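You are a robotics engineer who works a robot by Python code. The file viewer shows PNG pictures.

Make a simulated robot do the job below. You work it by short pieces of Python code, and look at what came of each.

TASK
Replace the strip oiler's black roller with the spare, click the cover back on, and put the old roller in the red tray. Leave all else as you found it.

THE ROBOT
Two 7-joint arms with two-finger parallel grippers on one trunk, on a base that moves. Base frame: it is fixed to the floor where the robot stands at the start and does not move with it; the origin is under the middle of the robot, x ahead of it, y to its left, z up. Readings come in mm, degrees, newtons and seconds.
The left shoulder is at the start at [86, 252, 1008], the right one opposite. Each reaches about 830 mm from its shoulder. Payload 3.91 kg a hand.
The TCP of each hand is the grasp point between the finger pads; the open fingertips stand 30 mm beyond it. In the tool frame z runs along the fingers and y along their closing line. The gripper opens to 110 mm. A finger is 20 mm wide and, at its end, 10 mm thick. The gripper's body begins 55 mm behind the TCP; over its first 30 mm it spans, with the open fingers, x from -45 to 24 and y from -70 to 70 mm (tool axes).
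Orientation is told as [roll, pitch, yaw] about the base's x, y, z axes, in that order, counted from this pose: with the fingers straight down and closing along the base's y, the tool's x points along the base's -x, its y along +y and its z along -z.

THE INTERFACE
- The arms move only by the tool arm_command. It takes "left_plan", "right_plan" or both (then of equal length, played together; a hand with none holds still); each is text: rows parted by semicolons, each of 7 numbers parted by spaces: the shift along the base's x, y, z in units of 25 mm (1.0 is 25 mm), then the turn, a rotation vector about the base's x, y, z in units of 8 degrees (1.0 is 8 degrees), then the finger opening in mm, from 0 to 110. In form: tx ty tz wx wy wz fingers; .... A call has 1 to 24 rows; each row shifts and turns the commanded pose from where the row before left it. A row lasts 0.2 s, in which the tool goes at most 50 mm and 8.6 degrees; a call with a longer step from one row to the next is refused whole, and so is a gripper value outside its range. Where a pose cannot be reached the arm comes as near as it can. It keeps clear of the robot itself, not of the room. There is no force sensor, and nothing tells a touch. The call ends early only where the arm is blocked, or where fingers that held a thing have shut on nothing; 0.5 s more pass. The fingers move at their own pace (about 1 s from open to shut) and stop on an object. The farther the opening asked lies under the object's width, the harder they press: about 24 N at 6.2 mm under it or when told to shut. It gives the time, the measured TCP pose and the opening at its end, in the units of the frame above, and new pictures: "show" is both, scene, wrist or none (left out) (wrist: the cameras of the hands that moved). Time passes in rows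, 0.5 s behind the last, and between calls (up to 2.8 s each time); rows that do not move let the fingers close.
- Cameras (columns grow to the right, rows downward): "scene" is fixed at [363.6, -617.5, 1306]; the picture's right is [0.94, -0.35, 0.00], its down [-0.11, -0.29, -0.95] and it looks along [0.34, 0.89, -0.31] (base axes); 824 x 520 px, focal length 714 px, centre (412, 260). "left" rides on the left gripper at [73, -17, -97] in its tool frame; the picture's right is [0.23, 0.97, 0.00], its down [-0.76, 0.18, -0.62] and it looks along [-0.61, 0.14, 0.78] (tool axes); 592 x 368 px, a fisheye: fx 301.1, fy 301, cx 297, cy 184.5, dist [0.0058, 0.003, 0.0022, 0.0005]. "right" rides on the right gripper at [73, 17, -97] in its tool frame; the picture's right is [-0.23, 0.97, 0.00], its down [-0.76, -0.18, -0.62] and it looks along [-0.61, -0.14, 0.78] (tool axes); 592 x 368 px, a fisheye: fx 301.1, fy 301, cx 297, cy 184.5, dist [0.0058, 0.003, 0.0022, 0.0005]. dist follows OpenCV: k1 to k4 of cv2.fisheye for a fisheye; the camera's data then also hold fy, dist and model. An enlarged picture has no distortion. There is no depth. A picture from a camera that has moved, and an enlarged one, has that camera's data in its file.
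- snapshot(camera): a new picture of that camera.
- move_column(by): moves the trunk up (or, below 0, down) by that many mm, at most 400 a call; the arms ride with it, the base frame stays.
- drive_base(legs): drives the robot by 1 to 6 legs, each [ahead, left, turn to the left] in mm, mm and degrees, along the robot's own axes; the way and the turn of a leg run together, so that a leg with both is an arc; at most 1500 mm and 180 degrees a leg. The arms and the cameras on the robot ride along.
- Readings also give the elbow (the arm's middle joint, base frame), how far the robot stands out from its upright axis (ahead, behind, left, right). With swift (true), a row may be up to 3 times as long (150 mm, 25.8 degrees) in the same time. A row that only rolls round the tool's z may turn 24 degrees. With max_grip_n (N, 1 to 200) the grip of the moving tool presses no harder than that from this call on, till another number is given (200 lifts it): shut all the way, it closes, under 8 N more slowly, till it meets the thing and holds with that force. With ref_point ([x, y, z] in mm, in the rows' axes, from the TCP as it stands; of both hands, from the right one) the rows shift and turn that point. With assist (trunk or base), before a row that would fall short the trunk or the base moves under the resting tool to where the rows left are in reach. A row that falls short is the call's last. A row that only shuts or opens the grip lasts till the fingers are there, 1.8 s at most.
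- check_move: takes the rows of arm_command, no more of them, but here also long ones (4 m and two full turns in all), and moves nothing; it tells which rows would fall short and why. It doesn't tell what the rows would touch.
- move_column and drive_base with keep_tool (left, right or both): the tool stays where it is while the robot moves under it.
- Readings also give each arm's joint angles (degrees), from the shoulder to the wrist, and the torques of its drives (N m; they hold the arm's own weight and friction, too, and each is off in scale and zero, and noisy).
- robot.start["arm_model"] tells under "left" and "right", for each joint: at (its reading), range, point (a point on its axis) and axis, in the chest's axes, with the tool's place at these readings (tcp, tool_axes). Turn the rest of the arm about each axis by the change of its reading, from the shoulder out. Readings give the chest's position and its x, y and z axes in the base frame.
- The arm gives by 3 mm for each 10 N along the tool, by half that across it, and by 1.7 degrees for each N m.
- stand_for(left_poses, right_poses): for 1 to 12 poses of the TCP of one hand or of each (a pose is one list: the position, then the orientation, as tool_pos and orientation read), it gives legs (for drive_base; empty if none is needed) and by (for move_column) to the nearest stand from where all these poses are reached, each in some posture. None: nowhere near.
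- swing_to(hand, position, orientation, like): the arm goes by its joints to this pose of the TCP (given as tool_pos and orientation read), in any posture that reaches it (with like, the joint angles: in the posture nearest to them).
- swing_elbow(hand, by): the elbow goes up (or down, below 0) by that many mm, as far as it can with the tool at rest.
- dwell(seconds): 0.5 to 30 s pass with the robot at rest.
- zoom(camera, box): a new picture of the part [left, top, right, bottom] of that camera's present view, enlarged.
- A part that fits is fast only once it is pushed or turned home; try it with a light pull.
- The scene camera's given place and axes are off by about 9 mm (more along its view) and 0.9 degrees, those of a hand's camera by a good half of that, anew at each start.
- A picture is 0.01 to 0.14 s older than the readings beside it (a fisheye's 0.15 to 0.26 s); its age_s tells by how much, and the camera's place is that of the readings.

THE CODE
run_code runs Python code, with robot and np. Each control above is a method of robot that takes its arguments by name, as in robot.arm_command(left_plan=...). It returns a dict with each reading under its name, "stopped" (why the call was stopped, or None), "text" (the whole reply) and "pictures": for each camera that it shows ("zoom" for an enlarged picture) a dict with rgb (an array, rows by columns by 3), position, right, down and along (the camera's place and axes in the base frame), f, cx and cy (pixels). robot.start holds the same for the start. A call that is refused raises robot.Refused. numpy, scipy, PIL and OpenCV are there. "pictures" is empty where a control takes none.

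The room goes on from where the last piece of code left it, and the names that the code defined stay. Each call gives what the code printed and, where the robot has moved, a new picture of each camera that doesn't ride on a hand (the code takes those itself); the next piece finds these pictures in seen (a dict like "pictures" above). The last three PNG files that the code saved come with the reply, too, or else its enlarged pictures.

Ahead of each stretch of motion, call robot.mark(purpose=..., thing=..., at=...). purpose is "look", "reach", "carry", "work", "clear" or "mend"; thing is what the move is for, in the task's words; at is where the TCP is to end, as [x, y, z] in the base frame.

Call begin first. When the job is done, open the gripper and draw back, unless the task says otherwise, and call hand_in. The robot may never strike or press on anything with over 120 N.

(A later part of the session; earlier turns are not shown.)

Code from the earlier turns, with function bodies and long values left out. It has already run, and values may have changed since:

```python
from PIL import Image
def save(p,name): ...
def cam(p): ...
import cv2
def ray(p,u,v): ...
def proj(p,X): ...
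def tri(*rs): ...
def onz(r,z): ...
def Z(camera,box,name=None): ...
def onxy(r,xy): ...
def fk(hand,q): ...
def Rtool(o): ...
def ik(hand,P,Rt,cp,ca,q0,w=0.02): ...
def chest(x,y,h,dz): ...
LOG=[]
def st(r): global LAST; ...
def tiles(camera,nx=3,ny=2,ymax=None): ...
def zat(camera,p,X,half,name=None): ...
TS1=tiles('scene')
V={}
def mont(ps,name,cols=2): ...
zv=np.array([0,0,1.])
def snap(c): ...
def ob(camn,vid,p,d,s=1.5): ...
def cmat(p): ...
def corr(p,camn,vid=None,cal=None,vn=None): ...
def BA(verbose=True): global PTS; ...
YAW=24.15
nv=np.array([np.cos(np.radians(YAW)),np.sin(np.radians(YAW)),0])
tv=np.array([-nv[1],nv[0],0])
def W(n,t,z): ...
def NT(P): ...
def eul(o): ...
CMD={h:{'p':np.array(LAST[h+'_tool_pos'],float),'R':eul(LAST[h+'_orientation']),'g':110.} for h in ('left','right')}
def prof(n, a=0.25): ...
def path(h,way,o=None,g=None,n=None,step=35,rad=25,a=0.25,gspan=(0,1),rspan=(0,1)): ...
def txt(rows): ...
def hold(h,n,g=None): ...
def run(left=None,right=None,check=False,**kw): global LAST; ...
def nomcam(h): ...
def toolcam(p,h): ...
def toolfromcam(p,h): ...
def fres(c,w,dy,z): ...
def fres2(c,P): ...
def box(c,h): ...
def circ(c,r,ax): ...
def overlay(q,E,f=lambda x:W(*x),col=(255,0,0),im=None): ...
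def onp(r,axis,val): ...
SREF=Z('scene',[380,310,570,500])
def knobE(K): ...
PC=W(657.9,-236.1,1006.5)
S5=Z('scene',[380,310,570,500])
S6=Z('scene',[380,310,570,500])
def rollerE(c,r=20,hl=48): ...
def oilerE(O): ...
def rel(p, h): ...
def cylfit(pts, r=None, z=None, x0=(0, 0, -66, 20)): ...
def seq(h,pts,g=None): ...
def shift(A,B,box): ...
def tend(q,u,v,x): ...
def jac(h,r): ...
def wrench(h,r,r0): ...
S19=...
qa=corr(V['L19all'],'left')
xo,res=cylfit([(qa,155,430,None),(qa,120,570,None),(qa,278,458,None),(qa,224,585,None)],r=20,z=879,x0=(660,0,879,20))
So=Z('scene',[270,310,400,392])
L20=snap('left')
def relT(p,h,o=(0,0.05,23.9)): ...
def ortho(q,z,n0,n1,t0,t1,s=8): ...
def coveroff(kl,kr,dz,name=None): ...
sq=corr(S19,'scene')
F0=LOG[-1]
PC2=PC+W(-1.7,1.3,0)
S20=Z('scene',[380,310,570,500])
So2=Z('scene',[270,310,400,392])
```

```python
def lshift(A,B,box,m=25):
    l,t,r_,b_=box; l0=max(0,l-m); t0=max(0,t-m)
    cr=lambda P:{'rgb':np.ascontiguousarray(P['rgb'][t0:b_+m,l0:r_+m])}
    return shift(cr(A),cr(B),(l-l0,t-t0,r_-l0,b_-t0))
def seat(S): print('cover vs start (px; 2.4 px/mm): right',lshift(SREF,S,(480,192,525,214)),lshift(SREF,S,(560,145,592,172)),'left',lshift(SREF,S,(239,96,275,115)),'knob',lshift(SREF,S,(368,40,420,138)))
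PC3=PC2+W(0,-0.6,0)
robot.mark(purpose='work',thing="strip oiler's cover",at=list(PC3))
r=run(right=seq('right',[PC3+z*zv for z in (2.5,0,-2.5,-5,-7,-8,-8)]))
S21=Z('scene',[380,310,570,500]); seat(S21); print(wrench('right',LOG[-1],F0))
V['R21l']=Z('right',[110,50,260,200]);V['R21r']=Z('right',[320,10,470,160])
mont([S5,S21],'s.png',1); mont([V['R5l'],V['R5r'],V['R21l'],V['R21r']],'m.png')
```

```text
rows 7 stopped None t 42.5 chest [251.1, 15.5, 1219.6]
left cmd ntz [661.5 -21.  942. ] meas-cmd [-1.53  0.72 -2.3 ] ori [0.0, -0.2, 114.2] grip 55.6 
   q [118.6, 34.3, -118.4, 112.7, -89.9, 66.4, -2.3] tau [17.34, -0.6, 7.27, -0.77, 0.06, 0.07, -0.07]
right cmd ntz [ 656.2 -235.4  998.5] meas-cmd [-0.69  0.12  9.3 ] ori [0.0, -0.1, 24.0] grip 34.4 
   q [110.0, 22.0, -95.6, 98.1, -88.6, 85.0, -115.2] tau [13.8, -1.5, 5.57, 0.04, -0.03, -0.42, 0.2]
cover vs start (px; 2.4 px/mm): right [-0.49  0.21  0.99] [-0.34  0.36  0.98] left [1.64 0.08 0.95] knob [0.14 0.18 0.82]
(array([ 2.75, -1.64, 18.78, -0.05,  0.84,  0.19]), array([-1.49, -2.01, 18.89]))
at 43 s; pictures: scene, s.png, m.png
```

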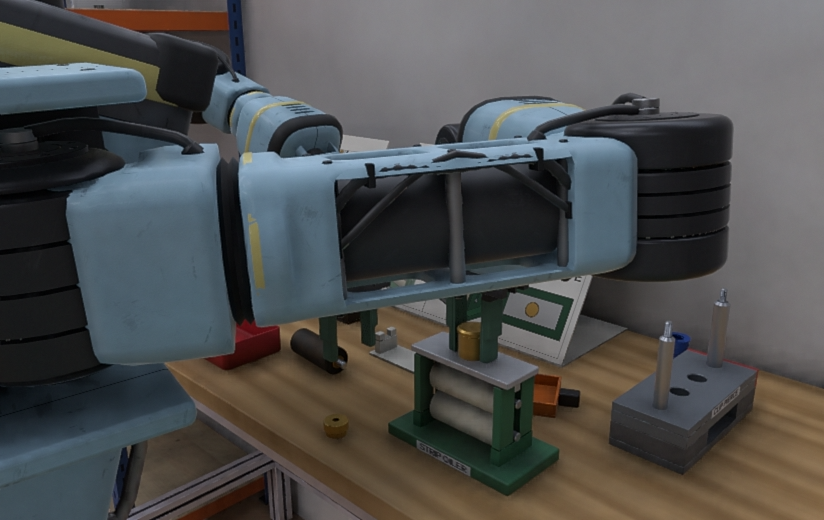

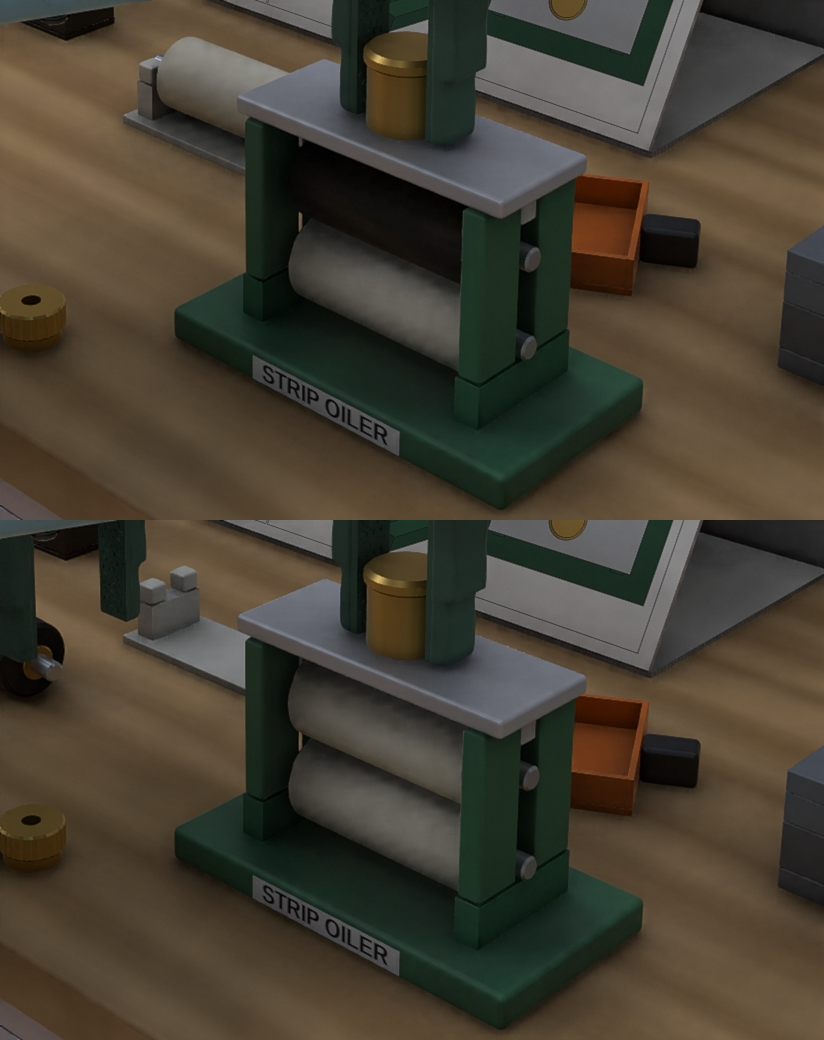

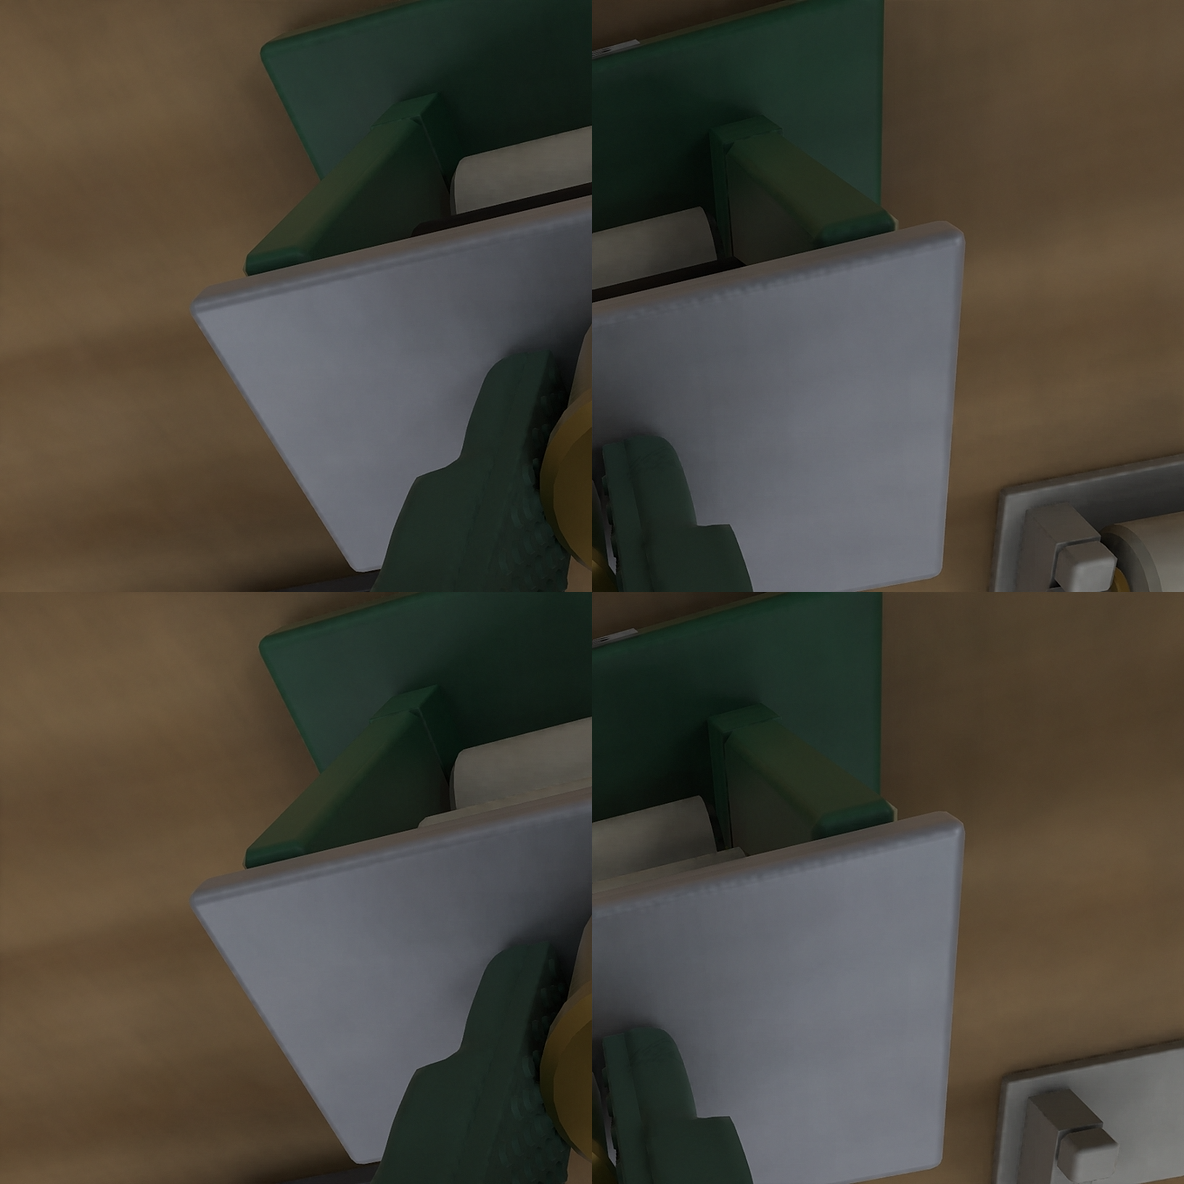

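```python
robot.mark(purpose='work',thing="strip oiler's cover",at=list(PC3+1.5*zv))
r=run(right=seq('right',[PC3+z*zv for z in (-4,-1,0.7,1.5,1.5)]))
S22=Z('scene',[380,310,570,500]); seat(S22); print(wrench('right',LOG[-1],F0), wrench('right',LOG[-1],LOG[5]))
save(S22,'s.png')
```

```text
rows 5 stopped None t 43.6 chest [251.7, 15.5, 1217.9]
left cmd ntz [661.5 -21.  942. ] meas-cmd [-0.44  0.23 -1.9 ] ori [-0.1, -0.2, 114.2] grip 55.6 
   q [118.8, 34.3, -118.3, 112.9, -89.9, 66.5, -2.3] tau [17.83, 0.13, 7.32, -0.53, 0.06, 0.06, -0.06]
right cmd ntz [ 656.2 -235.4 1008. ] meas-cmd [-0.69  0.12 -0.2 ] ori [0.0, 0.0, 24.0] grip 34.4 
   q [110.1, 22.1, -95.5, 98.4, -88.5, 85.1, -115.0] tau [21.63, -0.01, 13.52, -0.77, -0.06, 0.15, 0.02]
cover vs start (px; 2.4 px/mm): right [-0.44  0.22  0.99] [-0.31  0.36  0.98] left [4.03 0.94 0.95] knob [0.14 0.18 0.82]
(array([ 1.52,  1.13, -3.52, -0.07,  0.36,  0.01]), array([-0.33,  0.71, -3.46])) (array([-0.82, -0.08, -2.34,  0.09,  0.06, -0.03]), array([-1.1 ,  0.35, -2.34]))
at 44 s; pictures: scene, s.png
```

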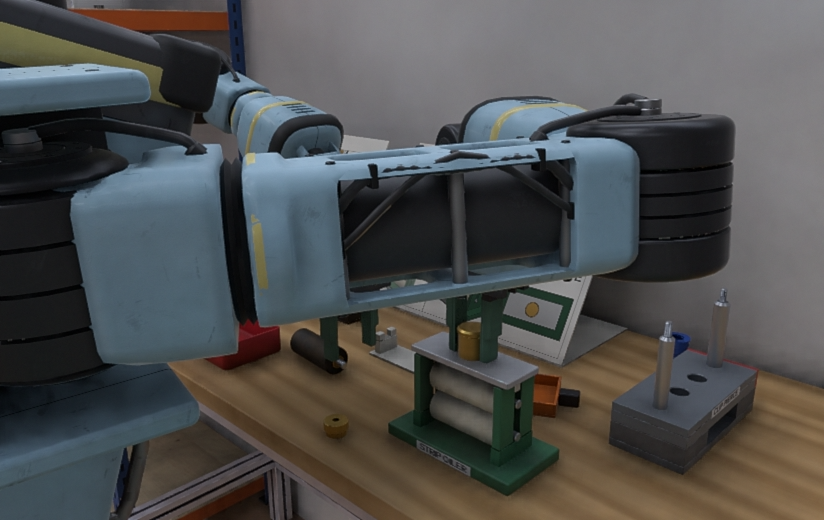

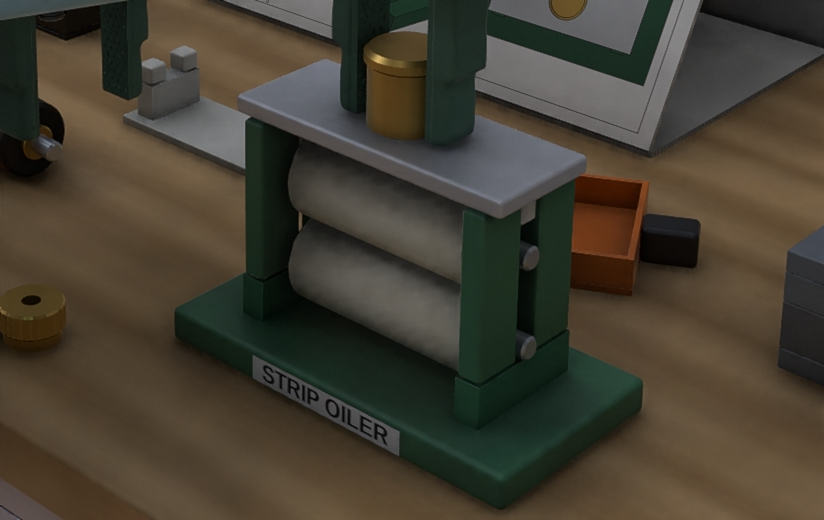

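```python
r=run(right=seq('right',[PC3+2.3*zv]))
S23=Z('scene',[380,310,570,500]); seat(S23); print('left end vs pressed',lshift(S21,S23,(232,88,275,120))); print(wrench('right',LOG[-1],F0), wrench('right',LOG[-1],LOG[5]))
# tray, from the stored pictures
qa=corr(V['L1tray'],'left','L1'); qb=corr(V['L3c'],'left','L3'); qs=corr(TS1[9],'scene')
for k,obs_ in {'NR':[(qa,66,255),(qb,478,180),(qs,73,346)],'FR':[(qa,66,477),(qb,150,123),(qs,297,266)],'NL':[(qa,508,158),(qb,338,548)],'FL':[(qa,450,407),(qb,70,514),(qs,60,162)]}.items():
    X,e=tri(*[ray(*o_) for o_ in obs_]); print(k,NT(X),e)
print('floor FL',NT(tri(ray(qa,400,370),ray(qb,92,439),ray(qs,66,244))[0]),'floor NL',NT(tri(ray(qa,440,178),ray(qb,324,472))[0]))
```

```text
rows 1 stopped None t 43.9 chest [251.8, 15.4, 1217.9]
left cmd ntz [661.5 -21.  942. ] meas-cmd [-0.35  0.19 -2.  ] ori [-0.1, -0.2, 114.2] grip 55.6 
   q [118.8, 34.3, -118.3, 112.9, -89.9, 66.5, -2.3] tau [17.29, -0.09, 7.26, -0.48, 0.06, 0.05, -0.06]
right cmd ntz [ 656.2 -235.4 1008.8] meas-cmd [-0.69  0.12 -1.  ] ori [0.0, -0.1, 23.9] grip 34.4 
   q [110.1, 22.0, -95.5, 98.4, -88.5, 85.1, -115.0] tau [23.07, -0.76, 15.08, 0.57, 0.61, 0.23, 0.19]
cover vs start (px; 2.4 px/mm): right [-0.47  0.19  0.99] [-0.35  0.4   0.98] left [4.02 0.94 0.95] knob [0.14 0.18 0.82]
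left end vs pressed [0.   0.01 1.  ]
(array([ 6.64,  0.19, -8.68, -0.1 ,  0.71,  0.18]), array([ 3.08, -0.43, -8.57])) (array([ 4.29, -1.03, -7.49,  0.06,  0.4 ,  0.14]), array([ 2.31, -0.78, -7.45]))
NR [562.59 138.33 897.73] [1.88, 1.65, 0.56]
FR [658.27 139.7  898.85] [1.51, 1.74, 0.49]
NL [560.08 302.26 901.4 ] [3.68, 3.68]
FL [657.84 307.04 897.66] [3.61, 2.76, 1.0]
floor FL [652.83 301.81 863.62] floor NL [567.73 290.94 877.16]
at 44 s; pictures: scene, 237_zoom.png
```

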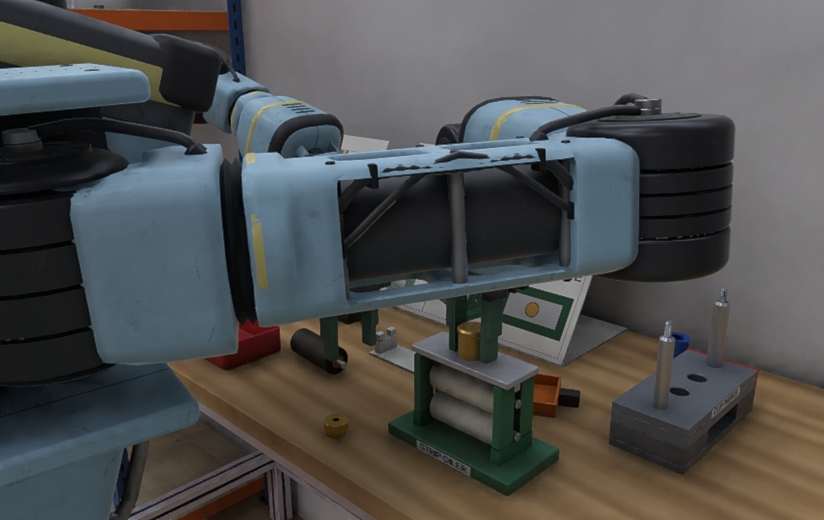

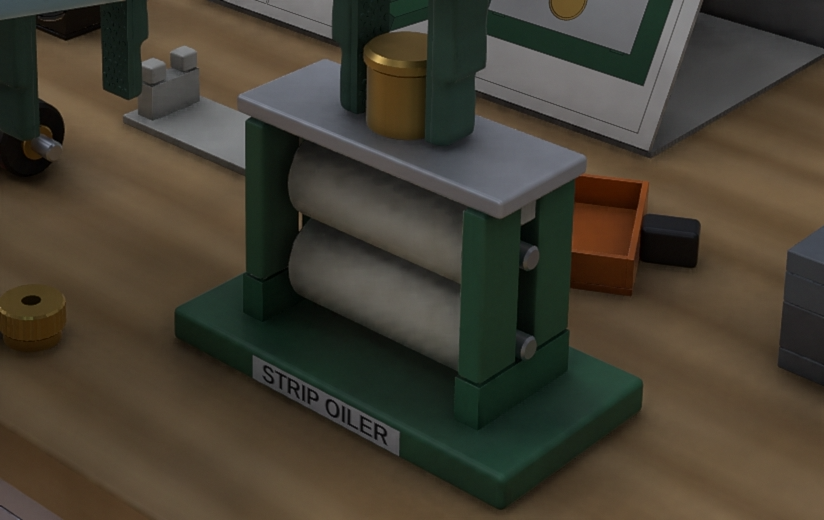

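```python
RB=W(625,-275,1130)
robot.mark(purpose='clear',thing="strip oiler's cover",at=list(RB))
r=run(right=seq('right',[PC3-0.7*zv])+hold('right',1,60))
rrows=path('right',[PC3+55*zv,RB],n=8,a=0.35)
lrows=path('left',[W(673.5,65.5,940)],[0,0,YAW+90-4.6],g=60,n=7,a=0.4)
robot.mark(purpose='reach',thing="old black roller",at=list(W(672,66,894)))
r=run(lrows,rrows)
L24=snap('left'); print(NT(toolfromcam(L24,'left')[0]),toolfromcam(L24,'left')[1])
V['L24all']=Z('left',[190,0,430,230]); V['L24w']=Z('left',[250,100,480,280]); S24=Z('scene',[380,310,570,500]); seat(S24)
St=Z('scene',[206,260,412,390]); print('tray',lshift(TS1[9],St,(40,330,300,450)))
mont([V['L24all'],V['L24w']],'m.png'); mont([S24,St],'s.png',1)
```

```text
rows 2 stopped None t 44.7 chest [251.5, 15.4, 1218.1]
left cmd ntz [661.5 -21.  942. ] meas-cmd [-0.9   0.65 -1.7 ] ori [0.0, -0.2, 114.2] grip 55.6 
   q [118.7, 34.3, -118.3, 112.8, -89.9, 66.4, -2.3] tau [18.23, -0.45, 7.42, -0.24, 0.07, 0.14, -0.05]
right cmd ntz [ 656.2 -235.4 1005.8] meas-cmd [-1.13  1.08  0.5 ] ori [0.0, -0.2, 23.9] grip 60.4 
   q [110.0, 21.9, -95.5, 98.4, -88.6, 85.1, -114.9] tau [19.07, -0.37, 10.79, 0.0, 0.06, 0.1, 0.1]
rows 8 stopped None t 46.8 chest [251.5, 15.5, 1217.7]
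left cmd ntz [673.5  65.5 940. ] meas-cmd [-0.7  -0.69 -2.4 ] ori [0.1, 0.1, 109.3] grip 59.7 
   q [121.2, 48.3, -122.3, 116.7, -91.8, 66.3, -17.0] tau [16.3, -1.22, 7.49, -0.34, 0.09, 0.17, -0.02]
right cmd ntz [ 625. -275. 1130.] meas-cmd [-2.31 -0.25 -0.4 ] ori [0.0, -0.1, 23.9] grip 60.4 
   q [121.5, 30.0, -88.2, 105.2, -76.2, 95.2, -115.3] tau [18.43, -1.07, 10.55, -1.87, 0.11, 0.18, 0.06]
[673.1   65.78 937.62] [  0.01  -0.02 109.43]
cover vs start (px; 2.4 px/mm): right [-0.72  0.08  0.99] [-0.56  0.07  0.99] left [4.11 0.91 0.97] knob [-0.04 -0.01  0.97]
tray [2.04 0.25 0.96]
at 47 s; pictures: scene, m.png, s.png
```

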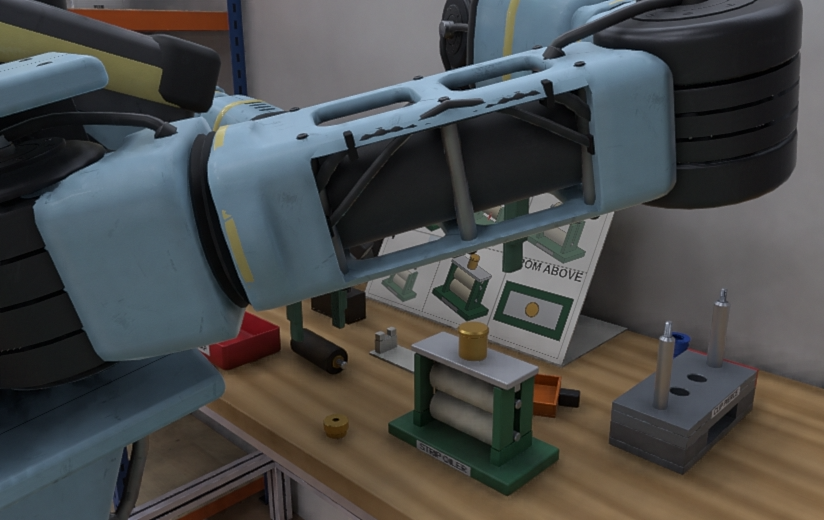

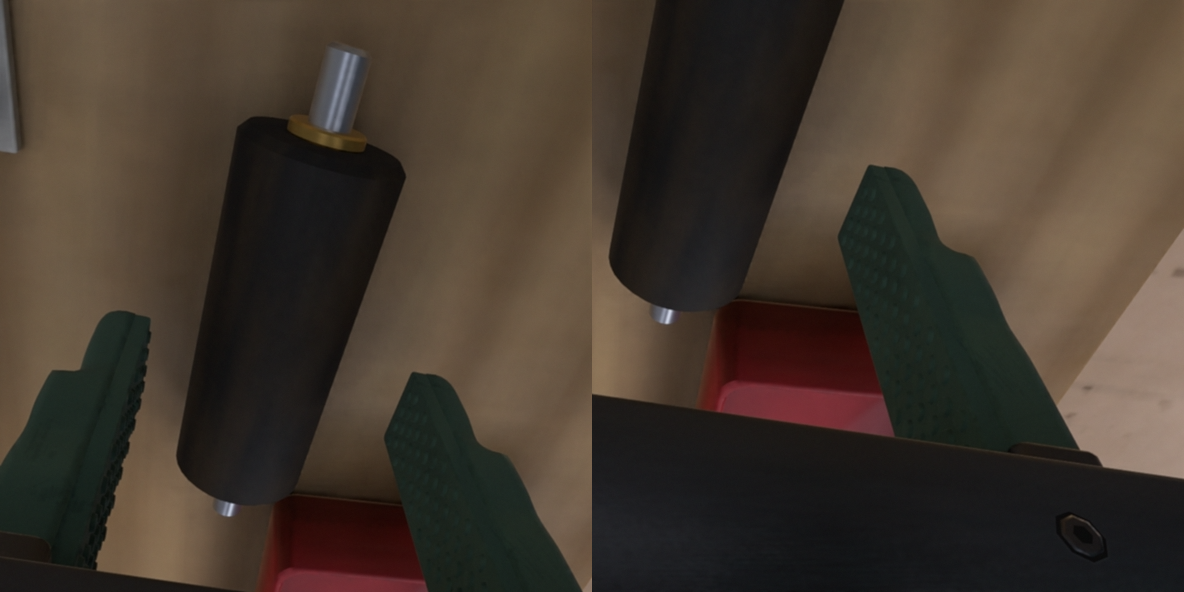

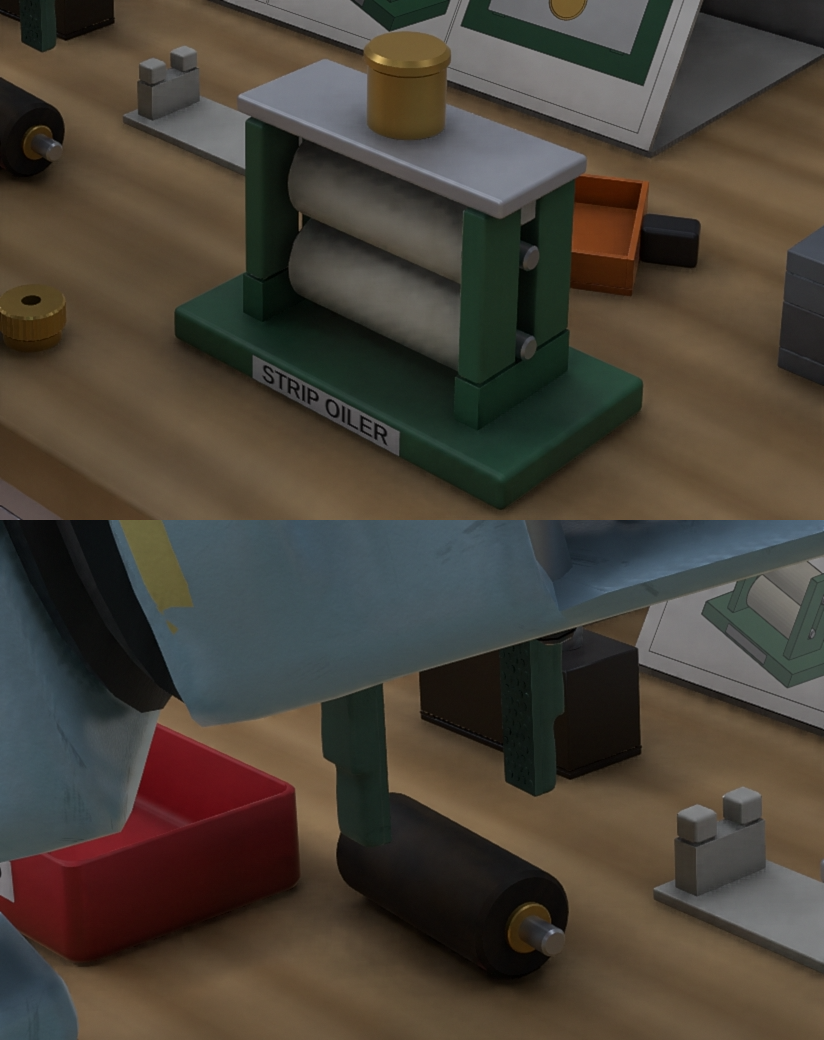

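```python
qa=rel(V['L24all'],'left')
x,res=cylfit([(qa,236,130,None),(qa,177,455,None),(qa,406,178,None),(qa,298,480,None)],r=20); print(x,res)
te=(tend(qa,236,128,x)+tend(qa,406,177,x))/2+45.3; print('centre t',te)
qw=corr(V['L24w'],'left'); print('tray FR top',onp(ray(qw,127,381),2,898.5))
assert abs(x[0])<4 and abs(te)<5 and abs(x[1]+4.7)<2
c0=NT(CMD['left']['p']); G=W(c0[0]+x[0],c0[1]+te,c0[2]+x[2]+15.5); print(NT(G))
assert 893<G[2]<900
robot.mark(purpose='reach',thing="old black roller",at=list(G))
r=run(path('left',[G],n=5,a=0.35)+hold('left',2,0))
if 37<r['left_grip_width']<41:
    g=NT(G); TR=np.array([611,223.])
    rows=path('left',[W(g[0],g[1],968),W(TR[0],TR[1],968),W(TR[0],TR[1],940)],[0,0,YAW+90],n=12,rad=22,a=0.35,rspan=(0.2,0.85))+hold('left',1)
    r=run(rows,check=True)
    if 'every row is in reach' in r['text']:
        robot.mark(purpose='carry',thing="old black roller",at=list(W(TR[0],TR[1],898)))
        r=run(rows)
        L25=snap('left'); print(NT(toolfromcam(L25,'left')[0]))
        V['L25']=Z('left',[130,0,500,280]); save(V['L25'],'m.png')
```

```text
[ -0.79  -5.09 -59.35  20.  ] [ 0.17 -0.17  0.18 -0.18]
centre t 0.5548500669513032
tray FR top [660.86 139.02 898.5 ]
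[672.71  66.06 896.15]
rows 7 stopped None t 48.8 chest [251.6, 15.4, 1217.6]
left cmd ntz [672.71  66.06 896.15] meas-cmd [-2.05 -0.39 -1.85] ori [0.1, 0.1, 109.4] grip 39.1 
   q [116.6, 46.5, -124.8, 114.3, -96.5, 61.7, -15.6] tau [16.34, -0.41, 6.99, 0.19, 0.08, 0.0, -0.11]
right cmd ntz [ 625. -275. 1130.] meas-cmd [-2.22 -0.29 -0.6 ] ori [0.0, -0.1, 23.9] grip 60.4 
   q [121.5, 30.0, -88.2, 105.2, -76.2, 95.2, -115.3] tau [18.17, -0.52, 10.67, -1.62, 0.09, 0.09, 0.07]
every row is in reach
rows 13 stopped None t 51.5 chest [253.6, 16.3, 1216.4]
left cmd ntz [611. 223. 940.] meas-cmd [-0.13 -0.56 -0.6 ] ori [0.1, 0.2, 114.3] grip 39.1 
   q [127.2, 83.5, -126.5, 130.6, -99.8, 75.4, -30.7] tau [9.43, -2.91, 7.51, 1.23, 0.02, 0.07, -0.03]
right cmd ntz [ 625. -275. 1130.] meas-cmd [-2.09 -0.24 -0.6 ] ori [-0.1, -0.1, 23.9] grip 60.4 
   q [122.0, 30.0, -87.9, 105.3, -76.0, 95.5, -115.1] tau [18.2, -1.18, 10.74, -1.65, 0.12, 0.09, 0.07]
[610.09 223.49 940.48]
at 52 s; pictures: scene, m.png
```

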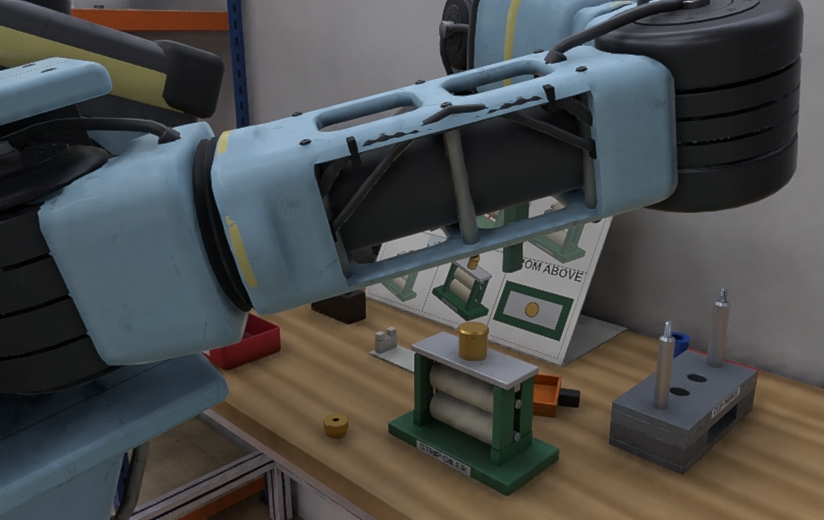

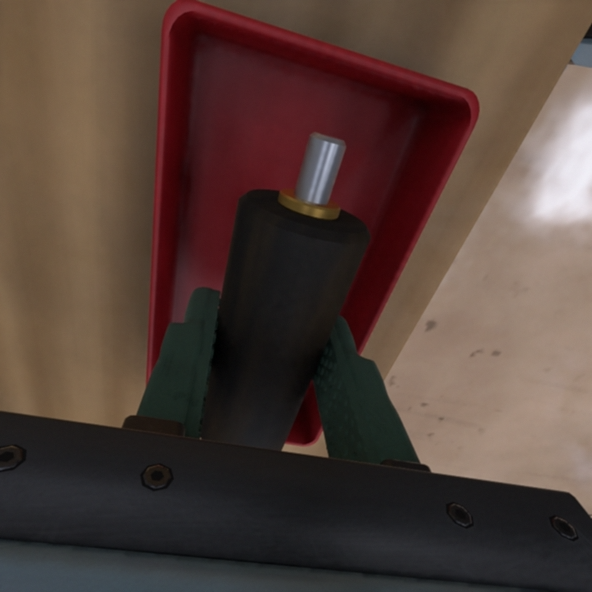

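```python
q=rel(V['L25'],'left')
m={k:onp(ray(q,*v),2,-42) for k,v in {'far wall':(156,180),'near wall':(420,235),'right wall':(330,43),'left wall':(300,444)}.items()}; print(m)
dn=(m['far wall'][0]+m['near wall'][0])/2; dt=(m['right wall'][1]+m['left wall'][1])/2; print(dn,dt)
assert abs(dn)<6 and abs(dt)<8
F1=LOG[-1]; B=W(611+dn,223+dt,0)
robot.mark(purpose='carry',thing="old black roller",at=list(B+896.5*zv))
r=run(seq('left',[B+z*zv for z in (934,922,910,902,898,896.3)]))
print(wrench('left',LOG[-1],F1))
V['L26']=Z('left',[130,0,500,280]); mont([V['L25'],V['L26']],'m.png')
```

```text
{'far wall': array([ 47.99, -39.39, -42.  ]), 'near wall': array([-50.03, -42.65, -42.  ]), 'right wall': array([  1.68, -85.21, -42.  ]), 'left wall': array([-40.72,  80.66, -42.  ])}
-1.0176623927658888 -2.2740780448194684
rows 6 stopped None t 53.2 chest [251.7, 15.8, 1218.1]
left cmd ntz [609.98 220.73 896.3 ] meas-cmd [0.14 0.52 0.3 ] ori [-0.1, 0.0, 114.3] grip 39.1 
   q [111.9, 81.0, -120.0, 127.8, -106.2, 69.4, -28.8] tau [6.7, -1.01, 4.64, 1.66, 0.22, -0.45, -0.09]
right cmd ntz [ 625. -275. 1130.] meas-cmd [-2.06  2.27 -0.6 ] ori [0.0, -0.1, 23.9] grip 60.4 
   q [121.3, 30.0, -88.3, 105.2, -76.3, 95.1, -115.3] tau [18.31, -0.09, 10.79, -1.43, 0.07, 0.09, 0.13]
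(array([ 6.85, -4.73,  7.48,  1.47,  1.35,  0.07]), array([-0.25,  2.79, 11.41]))
at 53 s; pictures: scene, m.png
```

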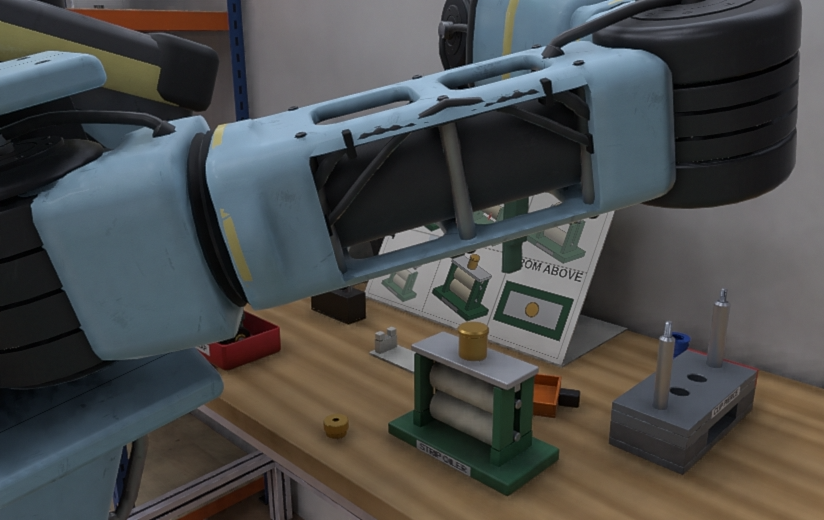

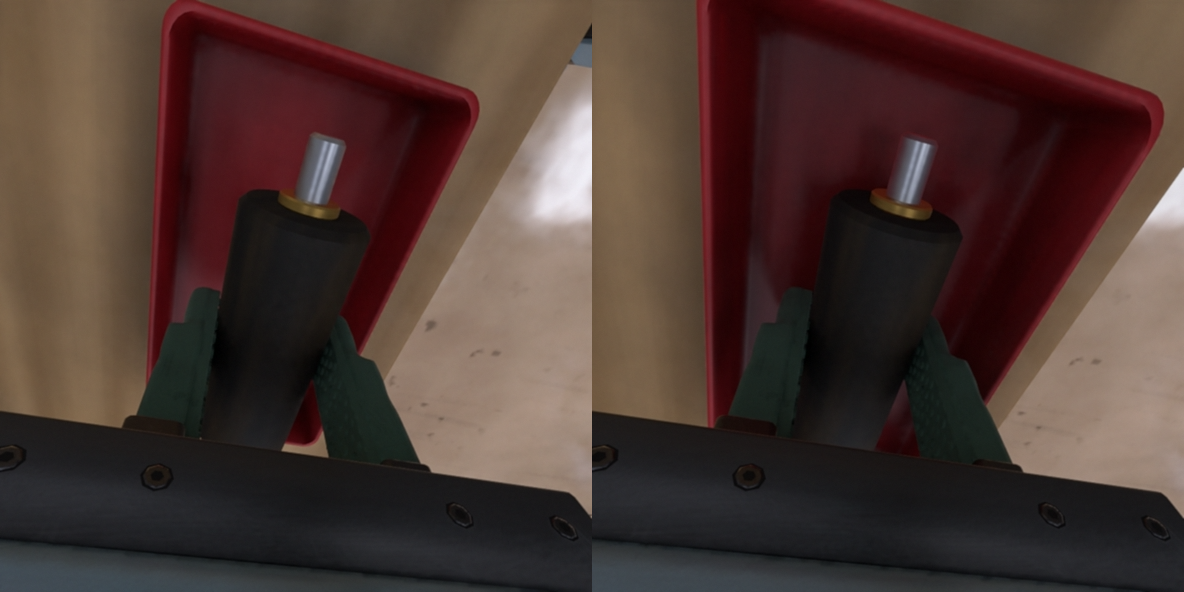

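```python
LB=W(630,160,1080)
robot.mark(purpose='clear',thing="old black roller",at=list(LB))
r=run(hold('left',1,50))
r=run(path('left',[B+975*zv,LB],g=90,n=9,a=0.35,gspan=(0.5,1)))
L27=snap('left'); V['L27']=Z('left',[200,20,420,240]); R27=snap('right')
S27=Z('scene',[380,310,570,500]); seat(S27); print('left end vs pressed',lshift(S21,S27,(232,88,275,120)),'base',lshift(SREF,S27,(250,350,400,460)))
St=Z('scene',[206,260,412,390]); print('tray',lshift(TS1[9],St,(200,335,310,420)),'stand',lshift(TS1[9],St,(650,345,700,390)),'block',lshift(TS1[9],St,(540,215,650,265)))
save(V['L27'],'m.png'); save(S27,'s.png'); Image.fromarray(np.vstack([L27['rgb'],R27['rgb']])).resize((888,1104),Image.LANCZOS).save('w.png')
```

```text
rows 1 stopped None t 53.8 chest [252.2, 15.8, 1218.0]
left cmd ntz [609.98 220.73 896.3 ] meas-cmd [-0.75 -0.72 -2.1 ] ori [-0.1, 0.0, 114.3] grip 49.9 
   q [111.6, 80.8, -120.3, 127.9, -106.7, 69.0, -28.3] tau [9.53, -1.06, 6.37, 1.46, 0.09, 0.12, -0.1]
right cmd ntz [ 625. -275. 1130.] meas-cmd [-1.87  1.96 -0.2 ] ori [0.0, -0.2, 23.9] grip 60.4 
   q [121.4, 30.1, -88.2, 105.2, -76.3, 95.2, -115.3] tau [18.08, -0.36, 10.65, -1.64, 0.08, 0.07, 0.07]
rows 9 stopped None t 56.0 chest [251.9, 14.9, 1217.9]
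left cmd ntz [ 630.  160. 1080.] meas-cmd [-1.48  0.61 -2.5 ] ori [0.0, -0.2, 114.3] grip 89.8 
   q [131.2, 72.4, -105.3, 129.2, -80.1, 91.5, -22.4] tau [11.04, -3.3, 7.17, -1.21, 0.09, 0.07, -0.05]
right cmd ntz [ 625. -275. 1130.] meas-cmd [-1.64  1.97 -0.2 ] ori [-0.1, -0.1, 23.9] grip 60.4 
   q [121.4, 30.1, -88.2, 105.2, -76.3, 95.2, -115.3] tau [18.41, -0.1, 10.75, -1.63, 0.1, 0.08, 0.08]
cover vs start (px; 2.4 px/mm): right [-0.69  0.09  0.99] [-0.52  0.06  0.99] left [9.04 3.01 0.97] knob [-0.03 -0.02  0.97]
left end vs pressed [0.03 0.02 0.98] base [ 0.01 -0.03  0.98]
tray [ 0.   -0.56  1.  ] stand [ 0.36 -0.41  0.76] block [-0.07  0.05  1.  ]
at 56 s; pictures: scene, m.png, s.png, w.png
```

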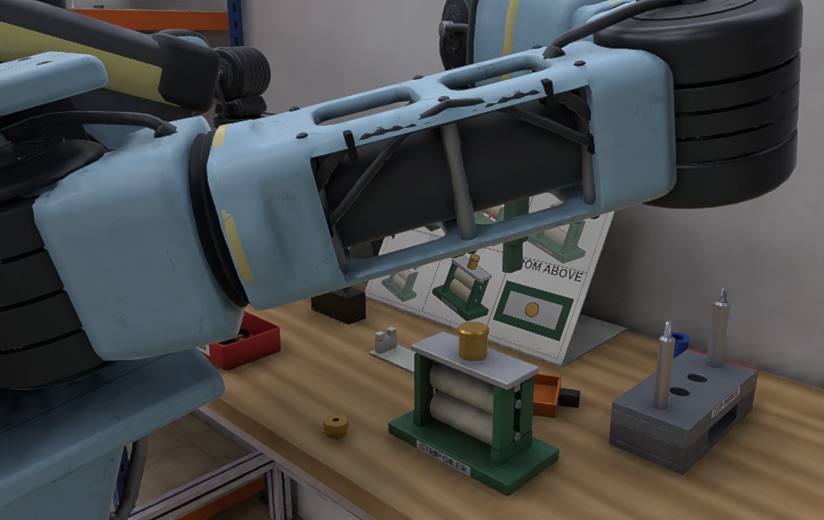

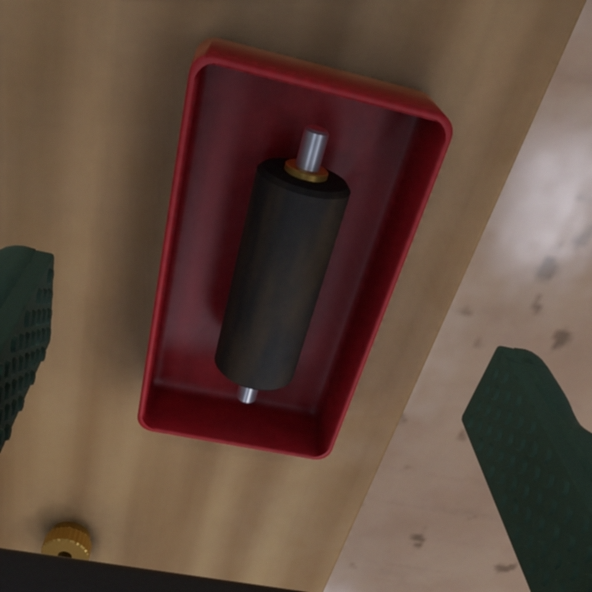

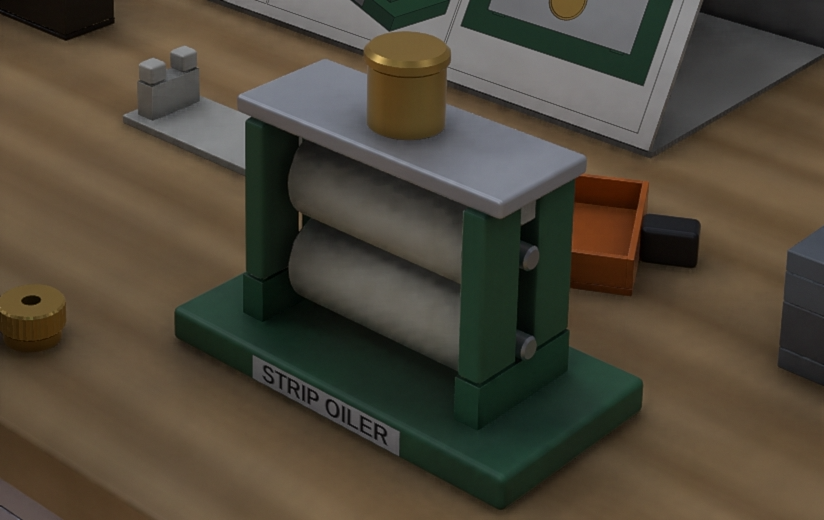

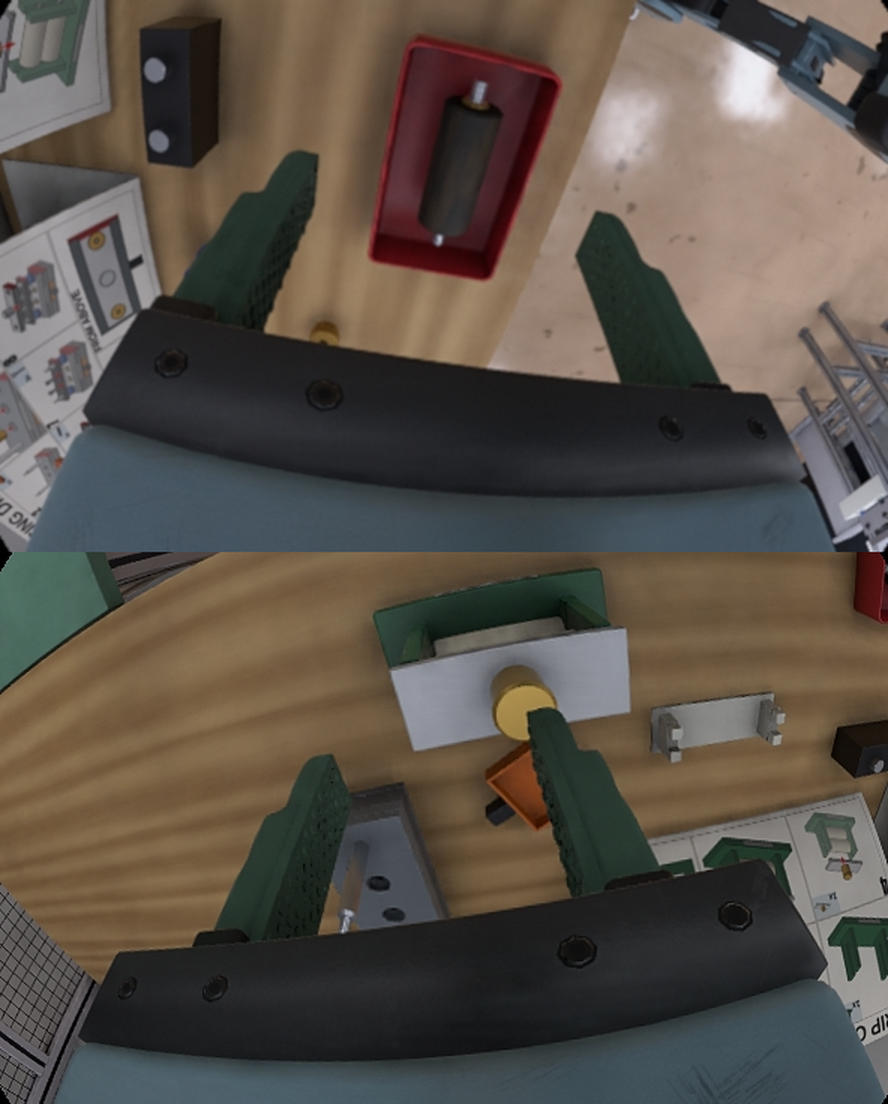

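Request:
hand_in()

```text
Handed in.
```

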